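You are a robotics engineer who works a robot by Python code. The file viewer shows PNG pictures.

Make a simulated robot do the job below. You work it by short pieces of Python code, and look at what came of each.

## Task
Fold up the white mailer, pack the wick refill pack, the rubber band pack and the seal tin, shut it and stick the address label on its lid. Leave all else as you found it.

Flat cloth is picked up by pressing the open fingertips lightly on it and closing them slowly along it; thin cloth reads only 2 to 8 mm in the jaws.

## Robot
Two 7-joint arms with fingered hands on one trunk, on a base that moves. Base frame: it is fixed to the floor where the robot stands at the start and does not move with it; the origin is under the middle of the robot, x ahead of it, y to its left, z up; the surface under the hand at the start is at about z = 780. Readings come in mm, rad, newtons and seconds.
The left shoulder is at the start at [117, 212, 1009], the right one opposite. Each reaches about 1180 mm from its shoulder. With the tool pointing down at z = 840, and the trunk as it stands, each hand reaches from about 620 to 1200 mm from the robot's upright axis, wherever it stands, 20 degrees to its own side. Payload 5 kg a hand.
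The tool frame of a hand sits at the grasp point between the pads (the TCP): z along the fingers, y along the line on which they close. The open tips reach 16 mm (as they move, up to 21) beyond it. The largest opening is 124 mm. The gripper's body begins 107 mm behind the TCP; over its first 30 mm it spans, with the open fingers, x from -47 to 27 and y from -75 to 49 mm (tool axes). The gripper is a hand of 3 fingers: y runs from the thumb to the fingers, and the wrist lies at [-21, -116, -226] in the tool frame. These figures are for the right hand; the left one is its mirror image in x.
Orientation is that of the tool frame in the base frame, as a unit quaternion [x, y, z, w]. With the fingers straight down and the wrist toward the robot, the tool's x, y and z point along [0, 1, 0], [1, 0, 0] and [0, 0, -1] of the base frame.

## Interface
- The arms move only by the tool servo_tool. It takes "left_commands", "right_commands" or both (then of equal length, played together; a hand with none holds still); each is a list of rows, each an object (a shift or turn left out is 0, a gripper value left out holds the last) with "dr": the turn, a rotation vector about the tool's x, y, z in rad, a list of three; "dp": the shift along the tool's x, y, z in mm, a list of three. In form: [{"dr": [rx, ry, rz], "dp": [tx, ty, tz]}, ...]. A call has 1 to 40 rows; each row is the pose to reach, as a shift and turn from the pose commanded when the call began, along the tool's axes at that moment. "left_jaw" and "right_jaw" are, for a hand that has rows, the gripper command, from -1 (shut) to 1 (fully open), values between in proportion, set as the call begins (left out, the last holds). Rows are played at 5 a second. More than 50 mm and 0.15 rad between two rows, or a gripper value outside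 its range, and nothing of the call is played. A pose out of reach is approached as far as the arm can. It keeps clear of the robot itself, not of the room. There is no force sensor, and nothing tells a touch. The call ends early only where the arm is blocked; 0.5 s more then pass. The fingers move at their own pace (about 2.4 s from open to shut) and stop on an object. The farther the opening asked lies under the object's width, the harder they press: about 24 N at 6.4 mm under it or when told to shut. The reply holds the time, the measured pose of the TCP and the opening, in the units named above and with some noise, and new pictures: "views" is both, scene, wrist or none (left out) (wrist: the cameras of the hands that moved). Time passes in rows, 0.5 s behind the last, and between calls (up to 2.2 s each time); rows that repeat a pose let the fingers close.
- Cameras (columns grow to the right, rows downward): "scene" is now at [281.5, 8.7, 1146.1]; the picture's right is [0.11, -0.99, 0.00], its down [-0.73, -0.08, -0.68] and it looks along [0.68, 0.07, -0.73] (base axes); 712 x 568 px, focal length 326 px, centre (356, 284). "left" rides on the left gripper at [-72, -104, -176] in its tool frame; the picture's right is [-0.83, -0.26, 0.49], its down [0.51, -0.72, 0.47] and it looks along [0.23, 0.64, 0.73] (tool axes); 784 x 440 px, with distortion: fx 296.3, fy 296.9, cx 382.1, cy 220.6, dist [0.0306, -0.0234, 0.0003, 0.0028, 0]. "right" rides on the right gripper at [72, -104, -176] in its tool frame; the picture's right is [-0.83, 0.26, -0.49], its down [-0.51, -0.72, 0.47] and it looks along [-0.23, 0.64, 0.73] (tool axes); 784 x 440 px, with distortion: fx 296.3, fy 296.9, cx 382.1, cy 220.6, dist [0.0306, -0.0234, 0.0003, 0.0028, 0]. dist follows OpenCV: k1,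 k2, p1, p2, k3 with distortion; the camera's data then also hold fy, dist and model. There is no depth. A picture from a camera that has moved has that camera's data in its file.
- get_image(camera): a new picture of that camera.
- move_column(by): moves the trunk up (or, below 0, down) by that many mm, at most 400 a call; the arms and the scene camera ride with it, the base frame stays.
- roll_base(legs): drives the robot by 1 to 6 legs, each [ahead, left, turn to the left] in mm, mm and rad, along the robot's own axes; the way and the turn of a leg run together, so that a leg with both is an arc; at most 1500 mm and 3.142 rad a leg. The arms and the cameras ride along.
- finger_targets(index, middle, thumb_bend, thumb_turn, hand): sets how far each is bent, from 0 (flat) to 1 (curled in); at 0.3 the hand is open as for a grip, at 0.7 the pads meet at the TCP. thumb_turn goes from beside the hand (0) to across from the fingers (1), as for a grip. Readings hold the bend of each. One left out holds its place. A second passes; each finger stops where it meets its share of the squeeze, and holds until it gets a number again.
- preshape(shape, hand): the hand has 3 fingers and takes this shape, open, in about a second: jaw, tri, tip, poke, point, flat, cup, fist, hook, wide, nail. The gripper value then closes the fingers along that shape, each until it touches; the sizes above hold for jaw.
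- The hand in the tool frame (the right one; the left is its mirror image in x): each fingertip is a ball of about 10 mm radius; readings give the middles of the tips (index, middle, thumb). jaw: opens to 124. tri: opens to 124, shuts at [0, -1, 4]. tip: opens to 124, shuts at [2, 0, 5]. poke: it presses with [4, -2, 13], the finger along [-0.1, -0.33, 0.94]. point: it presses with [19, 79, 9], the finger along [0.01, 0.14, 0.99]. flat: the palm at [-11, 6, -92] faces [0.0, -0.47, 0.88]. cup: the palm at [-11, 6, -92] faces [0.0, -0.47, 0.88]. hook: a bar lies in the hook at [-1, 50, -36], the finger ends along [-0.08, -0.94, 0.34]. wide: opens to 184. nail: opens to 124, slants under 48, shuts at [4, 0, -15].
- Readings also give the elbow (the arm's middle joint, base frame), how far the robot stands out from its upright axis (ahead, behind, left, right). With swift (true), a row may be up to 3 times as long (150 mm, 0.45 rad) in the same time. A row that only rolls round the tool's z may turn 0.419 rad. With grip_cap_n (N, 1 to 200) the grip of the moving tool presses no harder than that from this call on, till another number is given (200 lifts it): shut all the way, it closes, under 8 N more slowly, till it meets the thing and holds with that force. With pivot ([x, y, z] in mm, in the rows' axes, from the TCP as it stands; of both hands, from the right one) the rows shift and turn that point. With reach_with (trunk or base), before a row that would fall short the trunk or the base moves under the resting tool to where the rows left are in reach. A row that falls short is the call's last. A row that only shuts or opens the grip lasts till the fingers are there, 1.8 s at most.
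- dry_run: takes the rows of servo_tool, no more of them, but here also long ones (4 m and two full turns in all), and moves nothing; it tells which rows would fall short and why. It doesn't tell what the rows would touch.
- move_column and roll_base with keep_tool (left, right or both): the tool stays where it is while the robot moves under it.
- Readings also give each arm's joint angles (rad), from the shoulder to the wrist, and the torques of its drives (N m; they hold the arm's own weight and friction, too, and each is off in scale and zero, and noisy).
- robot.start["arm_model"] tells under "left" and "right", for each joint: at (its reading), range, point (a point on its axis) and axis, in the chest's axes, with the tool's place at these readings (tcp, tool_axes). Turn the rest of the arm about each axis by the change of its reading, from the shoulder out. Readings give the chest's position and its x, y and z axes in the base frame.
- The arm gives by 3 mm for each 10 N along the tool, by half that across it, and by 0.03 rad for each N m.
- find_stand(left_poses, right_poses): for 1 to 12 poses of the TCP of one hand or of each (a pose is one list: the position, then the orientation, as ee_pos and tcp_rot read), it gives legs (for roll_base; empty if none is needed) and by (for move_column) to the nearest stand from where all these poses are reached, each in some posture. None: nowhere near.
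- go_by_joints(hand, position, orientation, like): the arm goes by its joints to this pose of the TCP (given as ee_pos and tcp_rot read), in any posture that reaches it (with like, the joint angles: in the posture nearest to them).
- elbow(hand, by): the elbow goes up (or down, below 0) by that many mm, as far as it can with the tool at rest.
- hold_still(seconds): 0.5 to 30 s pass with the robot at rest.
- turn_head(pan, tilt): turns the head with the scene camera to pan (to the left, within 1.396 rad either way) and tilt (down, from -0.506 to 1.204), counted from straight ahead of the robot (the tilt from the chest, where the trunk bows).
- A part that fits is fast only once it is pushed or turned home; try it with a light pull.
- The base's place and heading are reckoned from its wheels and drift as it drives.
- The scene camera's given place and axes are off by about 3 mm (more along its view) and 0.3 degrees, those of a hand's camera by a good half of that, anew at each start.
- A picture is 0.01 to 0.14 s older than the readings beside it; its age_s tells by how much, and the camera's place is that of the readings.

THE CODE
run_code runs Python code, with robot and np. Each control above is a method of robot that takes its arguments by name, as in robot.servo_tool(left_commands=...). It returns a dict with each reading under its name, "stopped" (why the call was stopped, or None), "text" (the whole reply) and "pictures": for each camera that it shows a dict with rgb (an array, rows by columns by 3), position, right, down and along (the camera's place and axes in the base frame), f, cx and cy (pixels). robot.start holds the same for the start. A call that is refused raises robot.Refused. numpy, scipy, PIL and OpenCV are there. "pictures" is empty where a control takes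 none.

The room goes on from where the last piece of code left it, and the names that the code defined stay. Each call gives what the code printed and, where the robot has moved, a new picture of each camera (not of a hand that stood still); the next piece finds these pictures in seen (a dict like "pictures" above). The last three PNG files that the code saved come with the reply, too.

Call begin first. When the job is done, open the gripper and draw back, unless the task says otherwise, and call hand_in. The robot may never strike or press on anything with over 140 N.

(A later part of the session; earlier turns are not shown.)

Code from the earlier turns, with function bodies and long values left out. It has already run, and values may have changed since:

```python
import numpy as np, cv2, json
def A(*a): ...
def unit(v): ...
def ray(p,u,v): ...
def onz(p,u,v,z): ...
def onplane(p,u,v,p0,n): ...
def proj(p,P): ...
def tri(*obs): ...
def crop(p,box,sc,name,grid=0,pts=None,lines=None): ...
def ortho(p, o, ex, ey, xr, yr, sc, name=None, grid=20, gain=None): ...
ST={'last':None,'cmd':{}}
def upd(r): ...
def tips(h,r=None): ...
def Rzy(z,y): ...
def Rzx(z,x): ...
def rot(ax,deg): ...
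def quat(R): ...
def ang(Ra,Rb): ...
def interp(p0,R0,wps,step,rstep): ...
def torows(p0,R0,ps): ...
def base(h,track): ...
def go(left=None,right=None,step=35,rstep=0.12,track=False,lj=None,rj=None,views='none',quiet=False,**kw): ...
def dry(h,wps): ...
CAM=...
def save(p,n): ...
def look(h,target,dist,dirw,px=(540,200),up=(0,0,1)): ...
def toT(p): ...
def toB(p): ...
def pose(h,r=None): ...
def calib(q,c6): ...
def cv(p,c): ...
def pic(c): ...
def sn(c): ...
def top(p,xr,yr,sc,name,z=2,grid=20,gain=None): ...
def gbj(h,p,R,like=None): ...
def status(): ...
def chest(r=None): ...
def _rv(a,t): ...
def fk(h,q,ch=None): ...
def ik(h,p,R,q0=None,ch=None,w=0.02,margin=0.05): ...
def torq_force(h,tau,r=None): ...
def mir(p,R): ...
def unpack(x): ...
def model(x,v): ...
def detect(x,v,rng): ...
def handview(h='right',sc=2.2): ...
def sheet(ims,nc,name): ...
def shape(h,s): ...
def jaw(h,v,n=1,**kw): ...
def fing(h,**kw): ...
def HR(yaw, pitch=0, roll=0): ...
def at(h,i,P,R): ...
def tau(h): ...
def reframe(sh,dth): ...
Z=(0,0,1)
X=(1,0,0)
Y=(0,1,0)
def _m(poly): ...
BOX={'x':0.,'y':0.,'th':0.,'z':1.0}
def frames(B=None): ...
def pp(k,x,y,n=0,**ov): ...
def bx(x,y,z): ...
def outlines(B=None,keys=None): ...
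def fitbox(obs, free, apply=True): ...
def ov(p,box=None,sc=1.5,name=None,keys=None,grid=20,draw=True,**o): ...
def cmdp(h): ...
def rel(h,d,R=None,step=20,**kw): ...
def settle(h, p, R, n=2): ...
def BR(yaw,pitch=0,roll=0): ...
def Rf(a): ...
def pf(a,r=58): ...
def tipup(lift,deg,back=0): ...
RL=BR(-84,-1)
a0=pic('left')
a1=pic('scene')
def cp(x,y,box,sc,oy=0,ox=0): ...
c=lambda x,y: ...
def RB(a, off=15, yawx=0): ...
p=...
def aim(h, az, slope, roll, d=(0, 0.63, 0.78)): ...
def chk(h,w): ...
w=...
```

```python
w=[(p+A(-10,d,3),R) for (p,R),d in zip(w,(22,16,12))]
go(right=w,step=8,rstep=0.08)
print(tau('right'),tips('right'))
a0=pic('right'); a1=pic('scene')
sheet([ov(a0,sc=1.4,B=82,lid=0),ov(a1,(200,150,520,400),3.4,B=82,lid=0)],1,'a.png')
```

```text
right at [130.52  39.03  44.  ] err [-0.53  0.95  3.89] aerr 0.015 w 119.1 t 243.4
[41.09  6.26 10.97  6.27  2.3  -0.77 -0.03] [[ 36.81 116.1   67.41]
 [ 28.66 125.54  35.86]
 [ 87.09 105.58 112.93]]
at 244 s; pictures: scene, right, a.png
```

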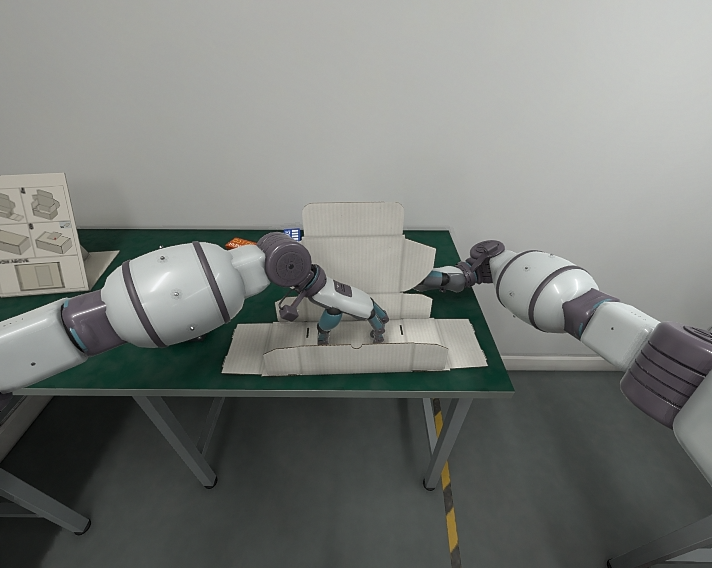

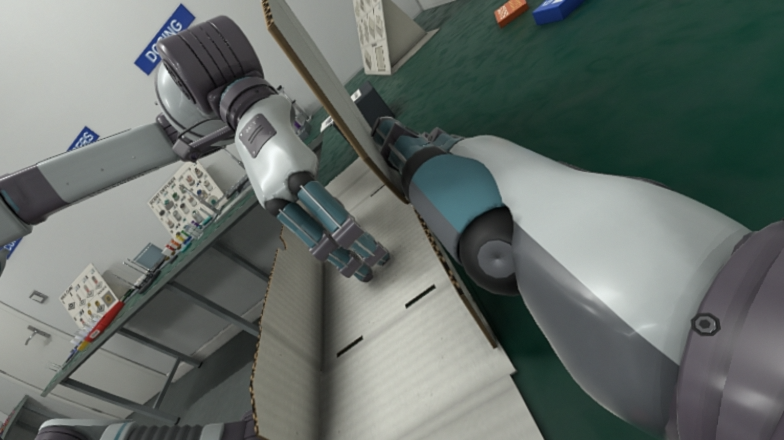

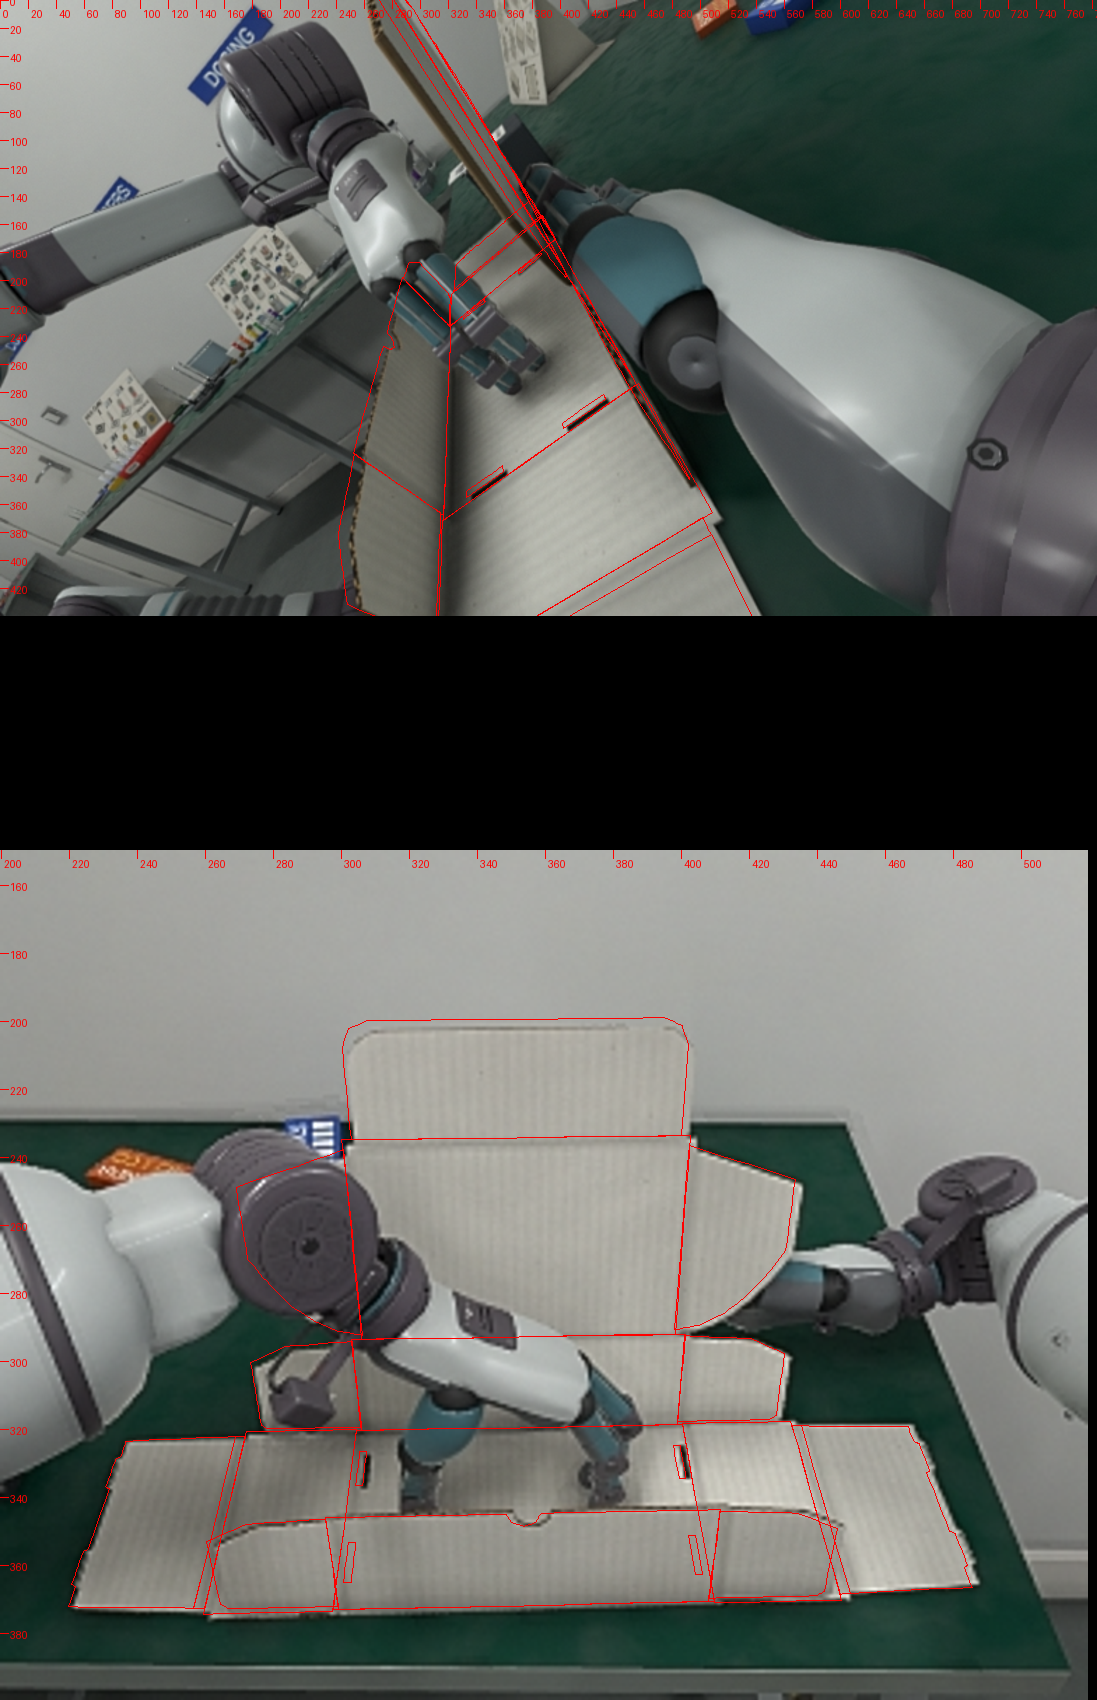

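```python
BOX.update(x=6.5,y=2)
rel('right',(0,50,0),step=10)
rel('left',(0,0,14),step=5); rel('left',(0,0,90),step=25)
RL=BR(-88,-1.5)
go(left=[(bx(-226,-15,115),RL)],lj=0.15,step=30)
a1=pic('scene')
p=bx(-226,-15,35); go(left=[(p,RL)],step=20); settle('left',p,RL)
go(left=[(bx(-226,-15,18),RL,6),(bx(-226,-15,5),RL,3)],track=True); print(tips('left'),tau('left'))
a0=pic('left'); a1=pic('scene')
sheet([ov(a0,sc=1.4,B=55,lid=-10),ov(a1,(200,180,520,400),3.4,B=55,lid=-10)],1,'a.png')
```

```text
right at [129.37  89.64  41.9 ] err [-1.67  1.56  1.79] aerr 0.018 w 119.1 t 245.3
left at [-4.7  -5.15 23.9 ] err [-2.01 -0.17  1.9 ] aerr 0.008 w 93.0 t 246.4
left at [ -2.01  -5.7  114.1 ] err [ 0.68 -0.72  2.1 ] aerr 0.008 w 92.8 t 247.7
left at [-219.84  -21.93  114.2 ] err [-0.96 -1.45 -0.8 ] aerr 0.010 w 71.3 t 249.8
left at [-219.61  -19.26   36.1 ] err [-0.73  1.23  1.1 ] aerr 0.004 w 71.3 t 251.2
left at [-216.42  -20.26   16.1 ] err [ 2.46  0.23 11.1 ] aerr 0.026 w 70.2 t 254.7
[[-172.51  -25.24   11.1 ]
 [-173.38   -0.85   10.8 ]
 [-262.4   -23.52   11.5 ]] [21.88 11.52  8.48  1.94 -1.47 -0.44 -0.11]
at 255 s; pictures: scene, right, left, a.png
```

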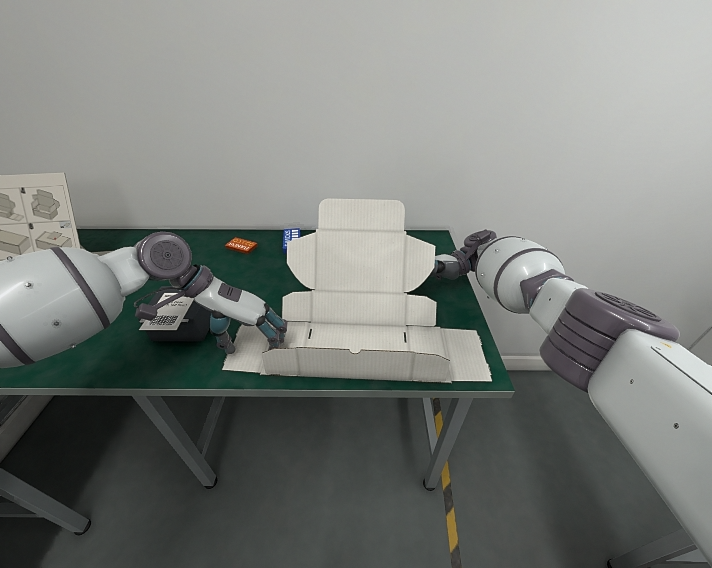

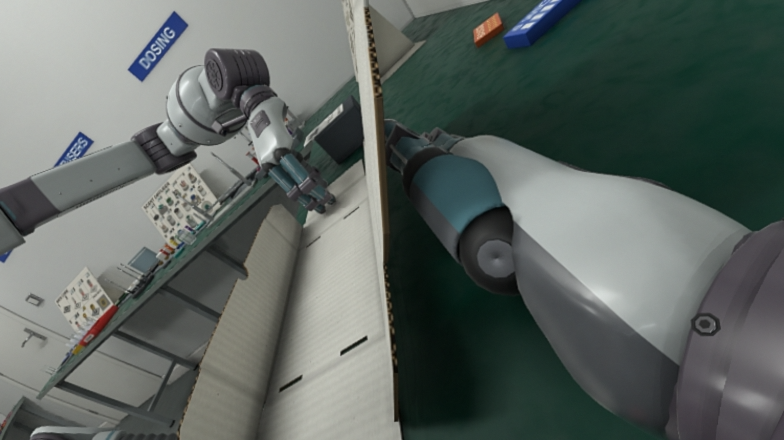

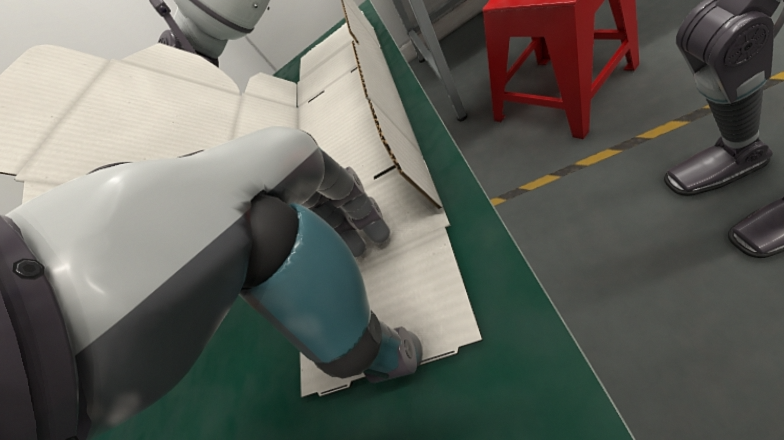

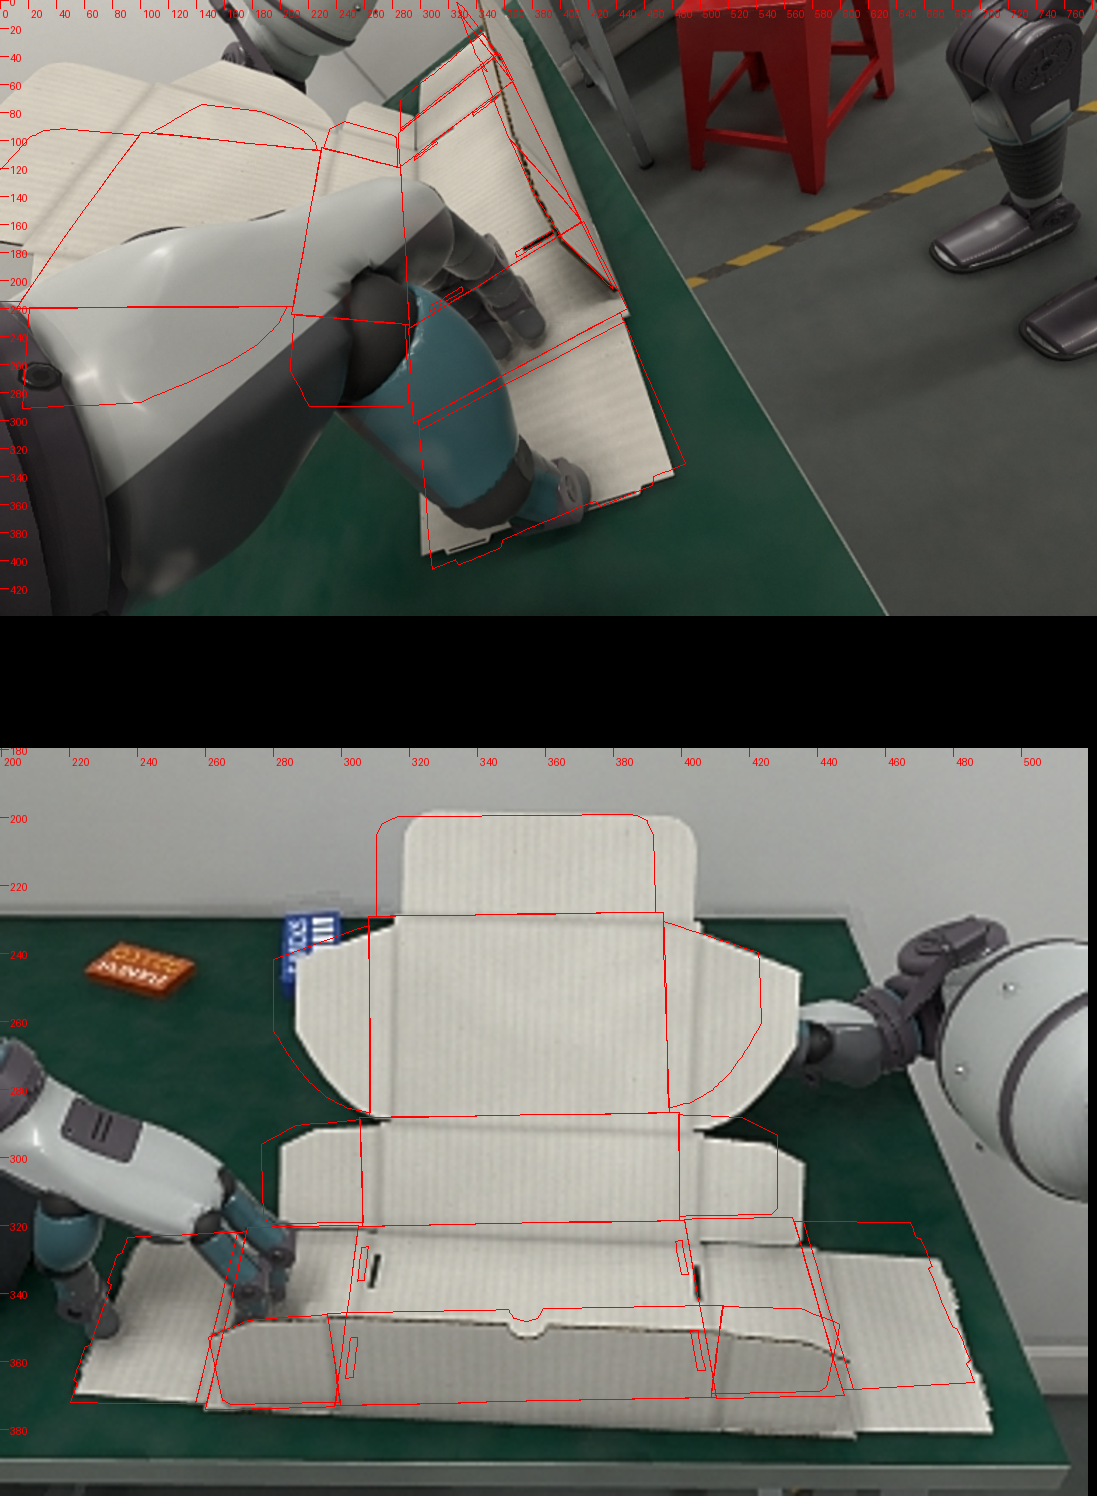

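```python
c=lambda x,y:cp(x,y,(200,180),3.4,748)
BOX.update(B=58,lid=-8)
fitbox([(a0,'iL',-277.6,-68.7,481,339),(a0,'iL',-277.6,68.7,301,397),(a1,'iL',-277.6,-68.7,*c(75,1393)),(a1,'iR',277.6,-68.7,*c(992,1432)),(a1,'iR',277.6,68.7,*c(941,1260)),(a1,'tuck',0,370.5,*c(552,812)),(a1,'lid',106,297.5,*c(701,921)),(a1,'B',113,152.5,*c(708,1131)),(a1,'F',0,-142,*c(527,1338))],['x','y','th','B','lid','F'])
def inb(P): return (A(P)-A(BOX['x'],BOX['y'],0))@rot(Z,BOX['th'])
print(inb(tips('right')))
for b in(0.1,0.2,0.3):
    r=fing('right',index=b); print(r['right_fingertips'],r['right_bend'],inb(tips('right'))[0])
```

```text
{'x': 9.5, 'y': -12.9, 'th': -2.5, 'B': 58.3, 'lid': -4.7, 'F': 99.6} res [-0.7 -0.8 -0.5 -1.6 -1.4  0.1 -0.9  0.5 -1.5  0.2 -1.5 -0.2 -0.6  0.7 -2.1  1.3 -1.4 -0.1]
[[ 17.88 178.73  64.56]
 [  9.46 187.66  32.93]
 [ 68.12 171.12 107.68]]
[[12.9, 104.8, -16.8], [-14.8, 130.9, -23.9], [51.4, 69.0, -57.5]] [0.09, 0.0, 0.7, 0.0] [ 26.32 164.61  57.85]
[[11.2, 89.0, -4.6], [-14.8, 130.9, -23.9], [52.2, 68.7, -57.3]] [0.21, 0.0, 0.34, 0.06] [ 36.17 147.87  52.53]
[[9.6, 71.9, 4.2], [-14.8, 130.9, -23.9], [52.2, 68.7, -57.3]] [0.3, 0.0, 0.34, 0.06] [ 48.39 133.44  48.1 ]
at 259 s; pictures: scene, right
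```

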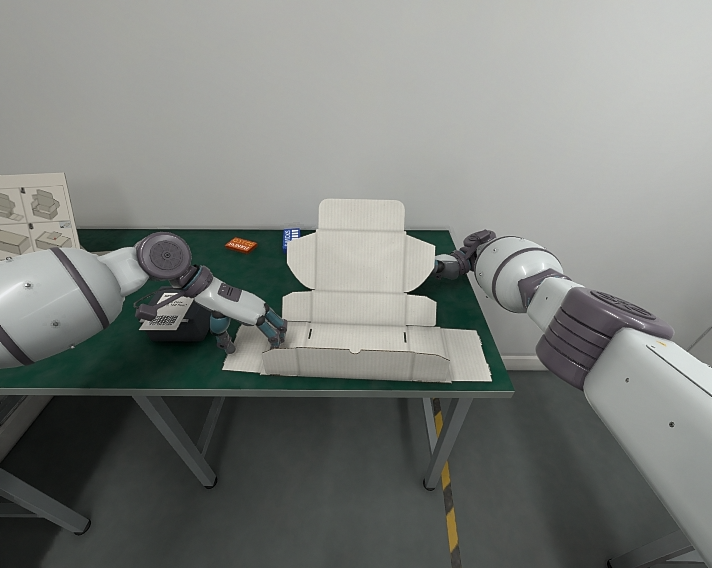

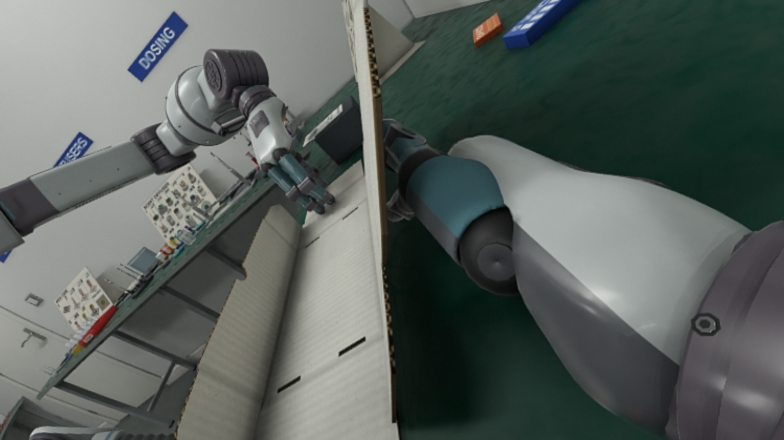

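```python
def pB(a,r=60,x=5): return at('right',0,pp('B',x,75+r,-11.5,B=a),aim('right',np.interp(a,[60,130],[90,88]),14,np.interp(a,[60,100],[72,88])))
chk('right',[pB(a) for a in(58,80,100,130)])
go(right=[pB(58)],step=8); settle('right',*pB(58))
go(right=[pB(a) for a in(70,80,90,100,110)],step=6,track=True)
print(tau('right'),inb(tips('right')))
a0=pic('right'); a1=pic('scene')
sheet([ov(a0,sc=1.4,B=110,lid=0),ov(a1,(200,150,520,400),3.4,B=110,lid=0)],1,'a.png')
```

```text
[ 1.45  0.66 -1.16  1.2   2.49 -1.05 -0.38] e 0.0 0.0 elb [ 487. -298.  187.] wr [315.  98.  88.] cam [248.  52. 157.] tips [[20.0, 103.0, 46.0], [9.0, 172.0, 39.0], [56.0, 123.0, 108.0]]
[ 1.45  0.72 -1.19  1.32  2.52 -0.98 -0.22] e 0.0 0.0 elb [ 511. -314.  195.] wr [314.  71. 100.] cam [246.  37. 174.] tips [[19.0, 84.0, 58.0], [11.0, 151.0, 42.0], [57.0, 110.0, 117.0]]
[ 1.44  0.78 -1.22  1.42  2.54 -0.91 -0.08] e 0.0 0.0 elb [ 532. -329.  202.] wr [313.  43. 104.] cam [244.  22. 182.] tips [[18.0, 63.0, 62.0], [13.0, 128.0, 37.0], [58.0, 95.0, 117.0]]
[ 1.39  0.83 -1.22  1.52  2.54 -0.84 -0.08] e 0.0 0.0 elb [ 549. -350.  200.] wr [311.   8.  96.] cam [242. -12. 175.] tips [[16.0, 32.0, 54.0], [12.0, 97.0, 29.0], [57.0, 64.0, 109.0]]
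every row is in reach
right at [70.83 53.01 32.5 ] err [ 0.18 -0.31 -0.17] aerr 0.003 w 60.4 t 261.2
right at [64.3  -5.14 62.7 ] err [ 0.92 -1.03  0.78] aerr 0.002 w 59.7 t 264.4
[31.71 11.02 15.49 10.    1.91 -0.9  -0.18] [[  7.72  62.37  63.8 ]
 [ -1.86 128.82  36.71]
 [ 44.42  98.02 116.61]]
at 264 s; pictures: scene, right, left, a.png
```

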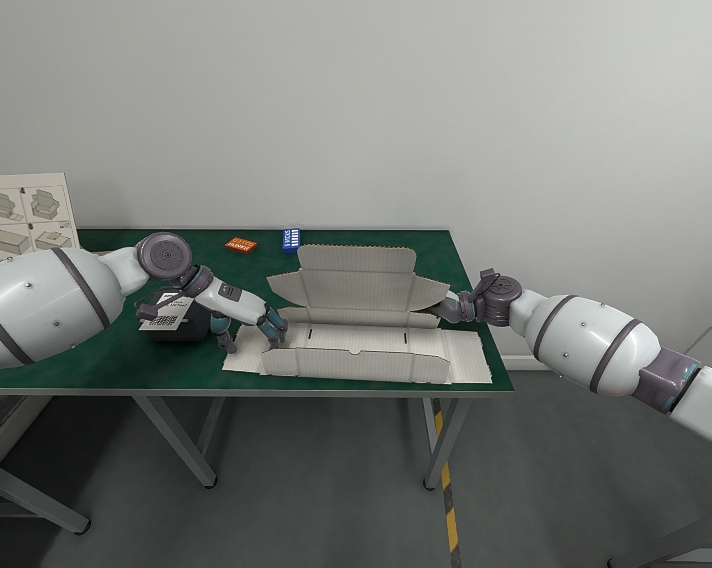

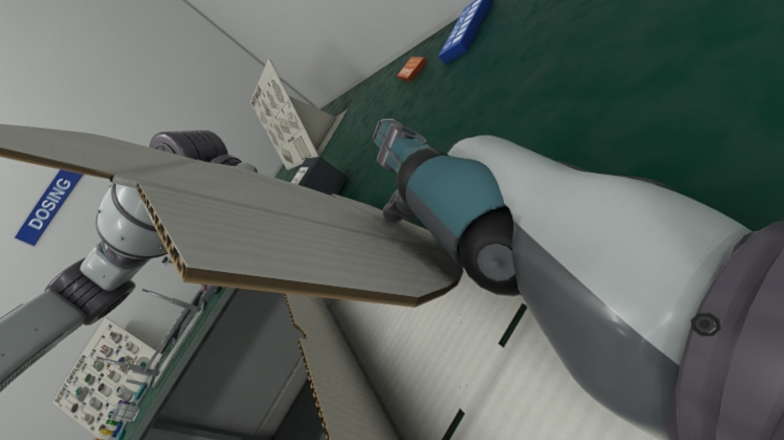

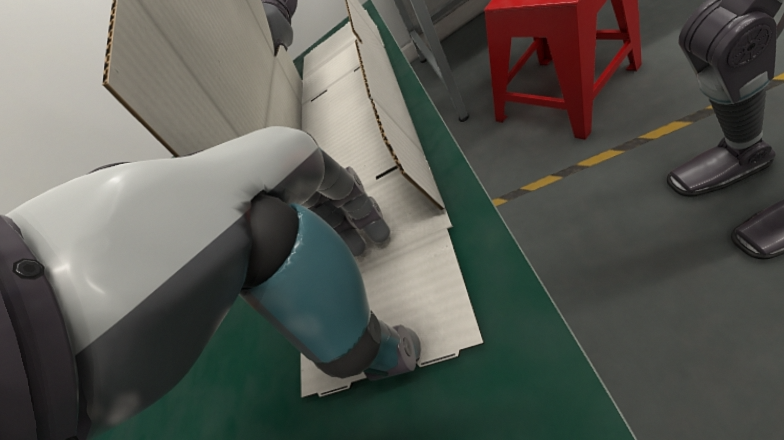

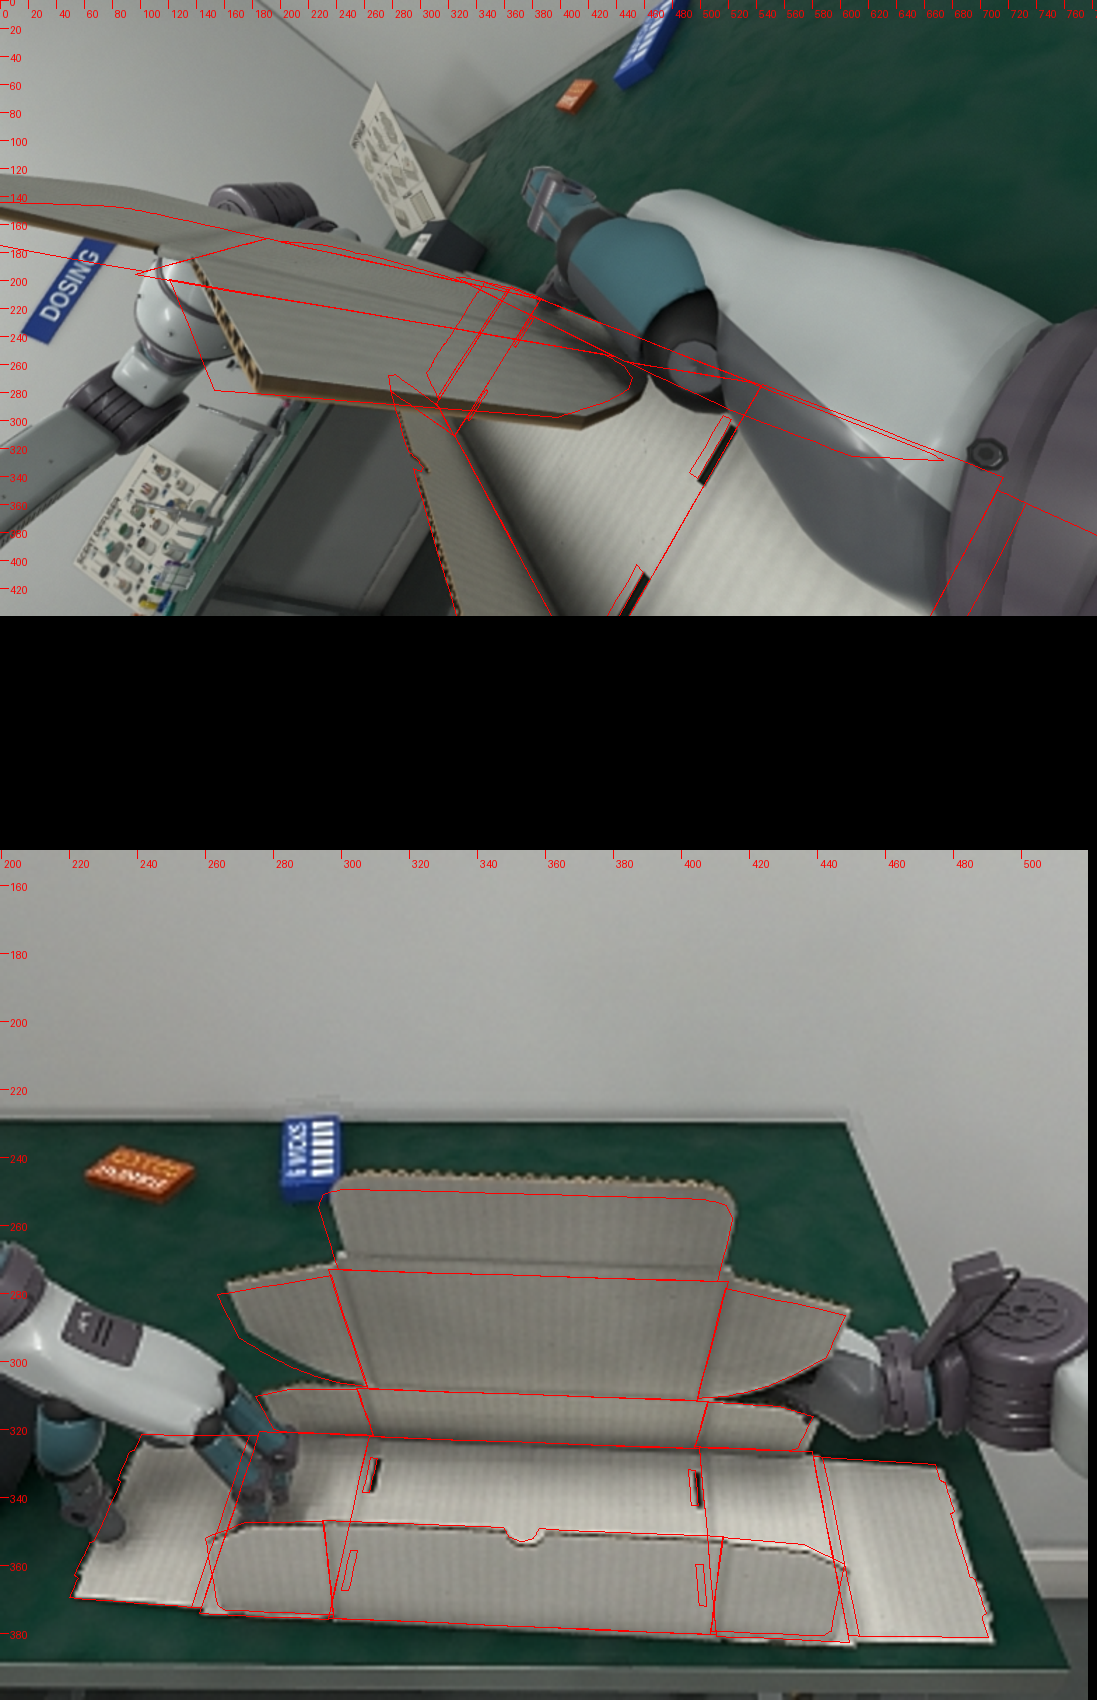

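```python
go(right=[pB(a) for a in(120,131)],step=6,track=True)
print(tau('right'),inb(tips('right')))
a0=pic('right')
go(right=[pB(a) for a in(115,100,85,70)],step=8,track=True)
a2=pic('right');a1=pic('scene')
sheet([ov(a0,sc=1.2,B=129,lid=3),ov(a2,sc=1.2,B=90,lid=0),ov(a1,(200,180,520,400),2.9,B=90,lid=0)],1,'a.png')
```

```text
right at [ 60.96 -23.11  53.4 ] err [0.75 0.41 0.8 ] aerr 0.006 w 56.5 t 265.7
[31.18 11.35 13.7  10.31  1.53 -0.98 -0.05] [[  2.99  48.57  57.59]
 [ -2.9  111.51  27.81]
 [ 43.45  80.03 107.4 ]]
right at [71.21 39.51 38.8 ] err [ 0.9  -0.99  0.02] aerr 0.005 w 57.3 t 268.5
at 268 s; pictures: scene, right, a.png
```

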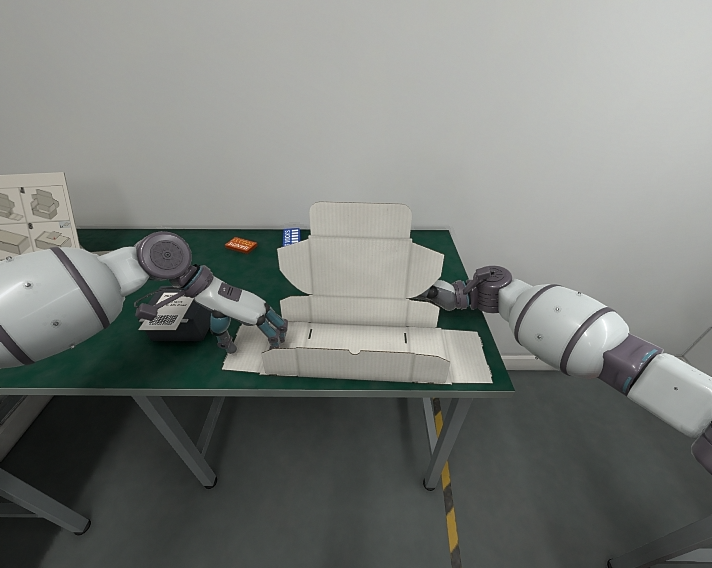

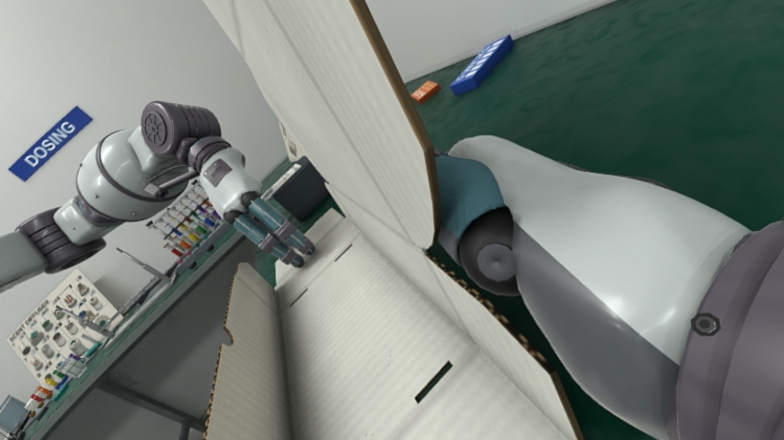

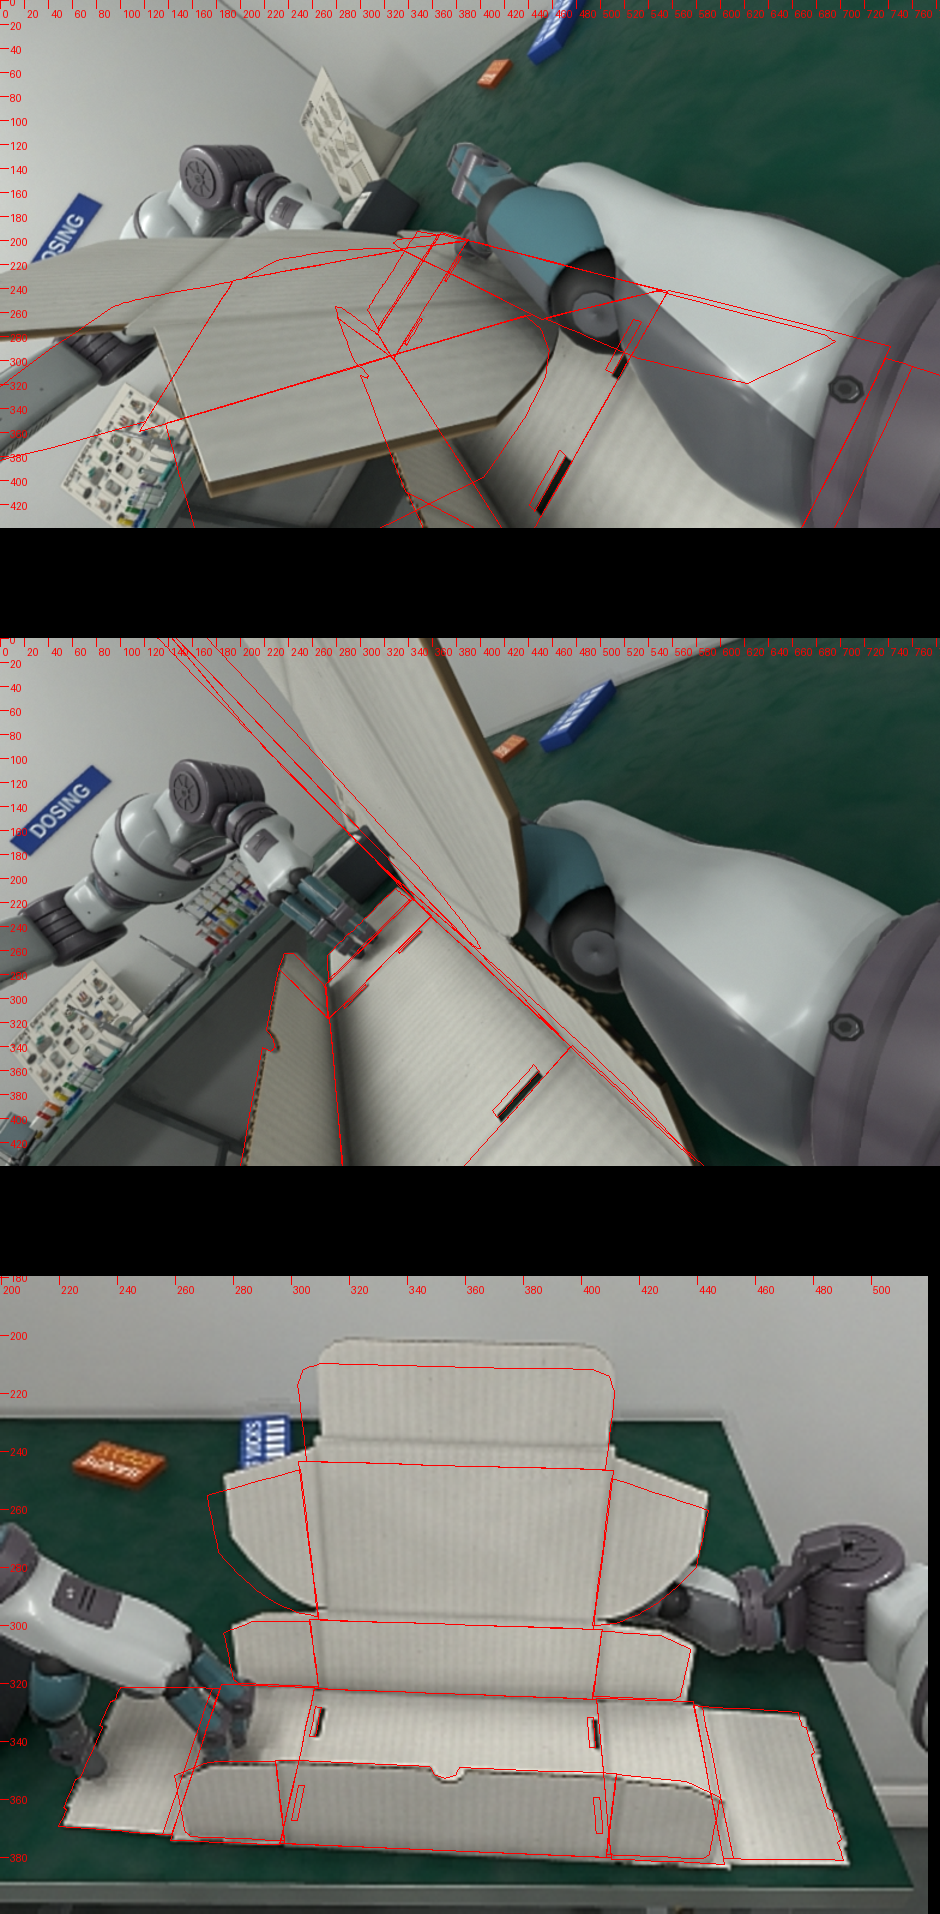

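```python
c=lambda x,y:cp(x,y,(200,180),2.9,1276)
BOX.update(B=82,lid=0)
fitbox([(a1,'iL',-277.6,-68.7,*c(62,1826)),(a1,'iR',277.6,-68.7,*c(848,1863)),(a1,'iR',277.6,68.7,*c(806,1716)),(a1,'tuck',0,370.5,*c(466,1340)),(a1,'lid',106,297.5,*c(614,1444)),(a1,'eBR',183,135,*c(692,1647)),(a2,'eBR',183,135,553,372),(a2,'dR',174,216,434,153),(a2,'base',109.7,55,451,363),(a2,'base',109.7,24,416,401),(a1,'F',0,-142,*c(448,1782))],['x','y','th','B','lid','F'])
go(right=[pB(a) for a in(85,100,115,130,140)],step=7,track=True)
a0=pic('right')
go(right=[pB(a) for a in(125,110,95,75)],step=8,track=True)
a2=pic('right');a1=pic('scene')
sheet([ov(a2,sc=1.2,B=90,lid=0),ov(a1,(200,180,520,400),2.9,B=90,lid=0)],1,'a.png')
```

```text
{'x': 11.9, 'y': -10.7, 'th': -5.0, 'B': 77.3, 'lid': 6.2, 'F': 94.9} res [  1.2  -5.6  -0.8   3.3   0.4   2.    1.3   0.1   2.    1.8   1.6  -0.9   5.1   1.8  -9.5 -12.7  -3.1   3.1  -4.6   2.8  -1.6  -0.2]
right at [ 64.6  -24.15  39.1 ] err [1.23 0.74 0.81] aerr 0.002 w 55.8 t 271.5
right at [73.42 40.71 37.3 ] err [ 0.31 -1.27 -0.88] aerr 0.004 w 57.0 t 274.5
at 275 s; pictures: scene, right, a.png
```

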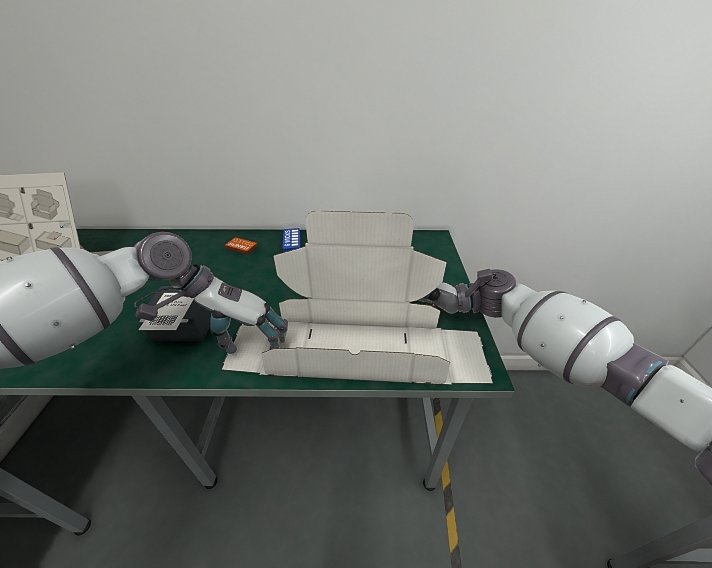

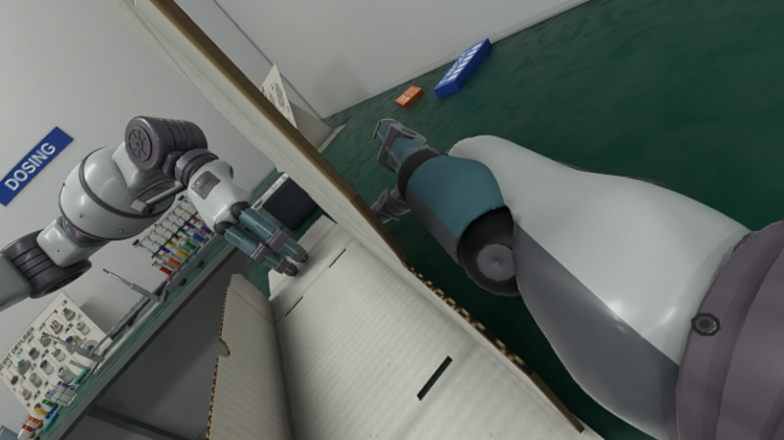

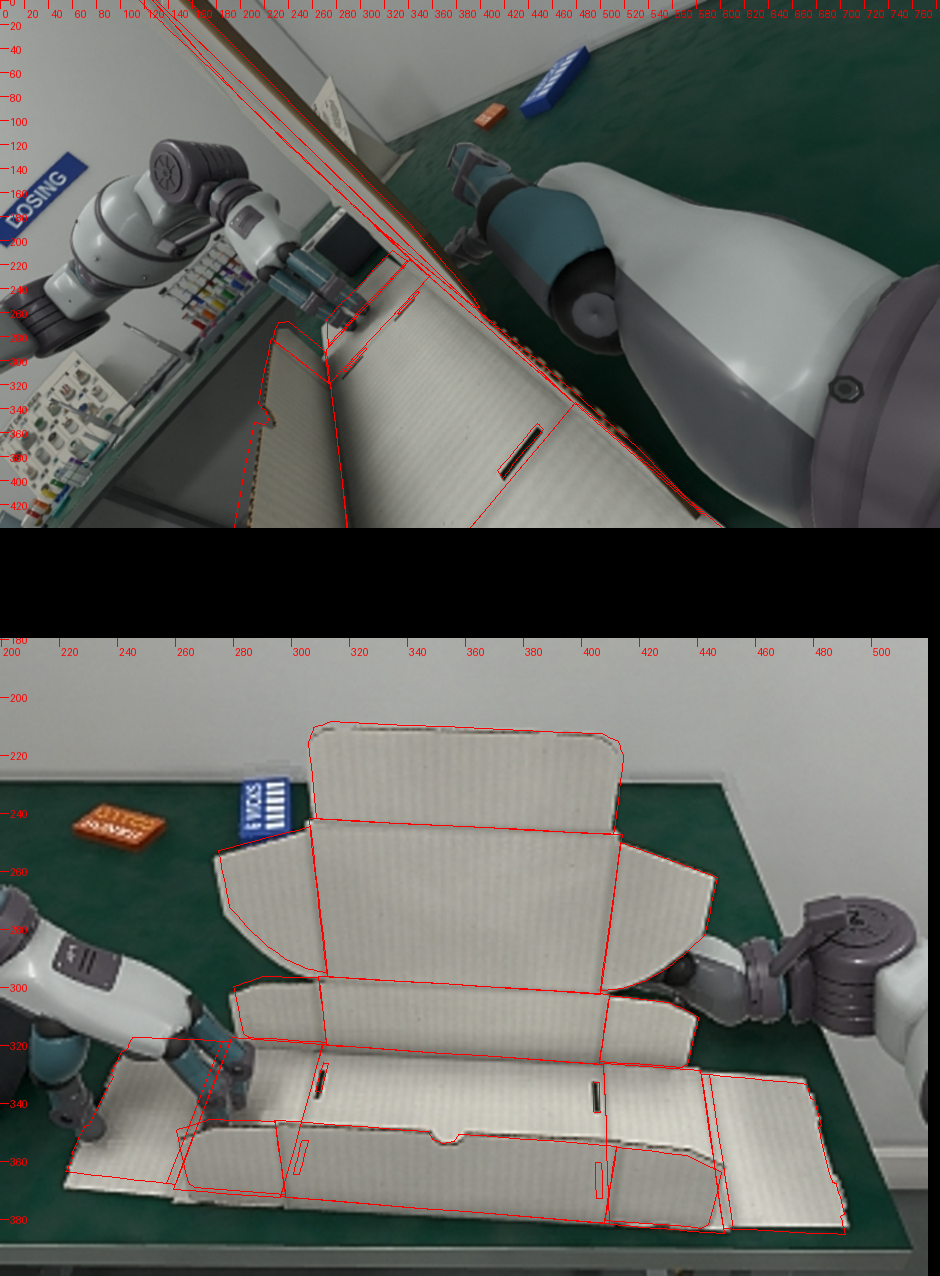

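```python
BOX.update(x=11.5,y=-13.5,th=-2.7,F=99,B=89,lid=0)
fing('right',index=0.0); print(ST['last']['right_fingertips'])
DF=(0,.77,.64)
def pE(k,e,r=55,z=19,az=90,sl=15,n=-11.5):
    s=1 if k[-1]=='R' else -1; u=1 if k[1]=='B' else -1; h='right' if s==1 else 'left'
    P=pp(k,s*(112.7+r),u*(75+z),n,**{k:e,'F':90,'B':90})
    return at(h,1,P,aim(h,s*az,sl,88,d=DF))
w0=[at('right',1,bx(175,125,25),aim('right',92,15,88,d=DF)),pE('eBR',-5,az=94)]
w1=[pE('eBR',e,az=np.interp(e,[0,90],[94,85])) for e in(15,30,45,60,75,90,105,118,128)]
chk('right',w0+w1[1::3]+w1[-1:])
```

```text
[[14.3, 91.7, -6.3], [-14.8, 130.9, -23.9], [52.2, 68.7, -57.3]]
[ 1.45  0.79 -1.08  1.03  2.49 -1.57 -0.2 ] e 0.0 0.0 elb [ 539. -330.  212.] wr [502.  97. 101.] cam [438.  64. 180.] tips [[203.0, 63.0, 57.0], [192.0, 103.0, 25.0], [242.0, 86.0, 107.0]]
[ 1.41  0.84 -1.08  1.13  2.5  -1.55 -0.2 ] e 0.0 0.0 elb [ 554. -349.  210.] wr [492.  74.  96.] cam [429.  39. 175.] tips [[194.0, 30.0, 52.0], [182.0, 70.0, 20.0], [232.0, 55.0, 102.0]]
[ 1.33  0.94 -1.06  1.31  2.53 -1.42 -0.18] e 0.0 0.0 elb [ 587. -391.  214.] wr [489.  24.  96.] cam [425.  -7. 175.] tips [[190.0, -4.0, 52.0], [180.0, 36.0, 20.0], [229.0, 18.0, 102.0]]
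[ 1.25  1.02 -1.06  1.52  2.54 -1.21 -0.14] e 0.0 0.0 elb [ 611. -428.  218.] wr [458. -31.  96.] cam [391. -58. 175.] tips [[157.0, -36.0, 52.0], [151.0, 5.0, 20.0], [198.0, -17.0, 102.0]]
[ 1.24  1.   -1.07  1.59  2.52 -1.1  -0.1 ] e 0.0 0.0 elb [ 605. -425.  211.] wr [416. -41.  96.] cam [349. -66. 175.] tips [[115.0, -38.0, 52.0], [109.0, 3.0, 20.0], [156.0, -20.0, 102.0]]
[ 1.25  0.98 -1.07  1.59  2.51 -1.09 -0.09] e 0.0 0.0 elb [ 601. -419.  208.] wr [407. -37.  96.] cam [340. -62. 175.] tips [[106.0, -34.0, 52.0], [100.0, 7.0, 20.0], [147.0, -16.0, 102.0]]
every row is in reach
at 276 s; pictures: scene, right
```

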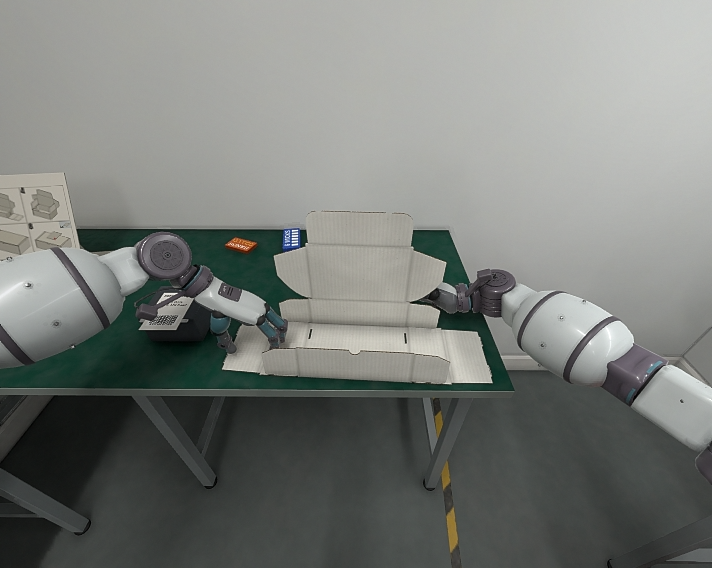

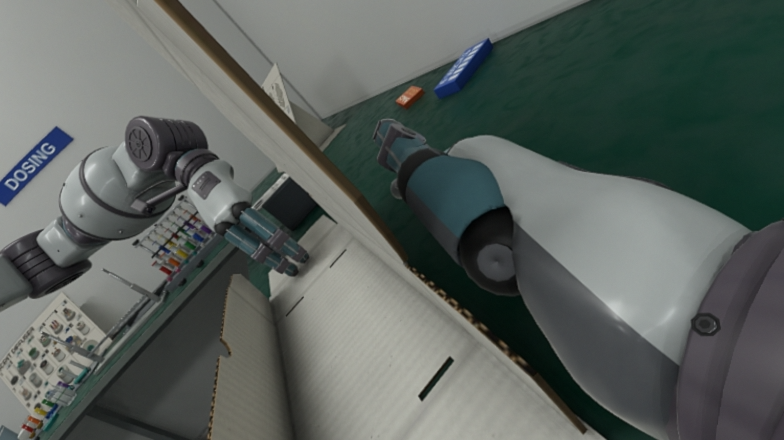

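```python
fing('right',index=0.0); upd(robot.hold_still(seconds=0.6)); print(ST['last']['right_fingertips'])
p,R=pose('right')
go(right=[(p+A(10,12,8),R),at('right',1,bx(120,150,35),aim('right',92,15,88,d=DF))]+w0,step=20); settle('right',*w0[-1])
go(right=w1,step=7,track=True); print(inb(tips('right')))
a0=pic('right')
go(right=[pE('eBR',e,az=85) for e in (110,90,60)],step=8,track=True)
a2=pic('right');a1=pic('scene')
sheet([ov(a0,sc=1.2,eBR=128),ov(a2,sc=1.2,eBR=90),ov(a1,(280,260,520,400),3.9,eBR=90)],1,'a.png')
```

```text
[[15.7, 119.1, -29.6], [-14.8, 130.9, -23.9], [52.2, 68.7, -57.3]]
right at [265.14 -29.79  54.2 ] err [1.16 1.08 1.25] aerr 0.002 w 51.8 t 280.5
right at [ 164.83 -107.71   53.7 ] err [-0.75 -2.38  0.75] aerr 0.005 w 51.9 t 286.5
[[ 92.01  18.05  54.21]
 [ 87.18  22.62  19.06]
 [134.83   1.34 102.95]]
right at [ 227.89 -100.8    55.2 ] err [-0.02 -0.42  0.56] aerr 0.005 w 51.9 t 289.1
at 289 s; pictures: scene, right, a.png
```

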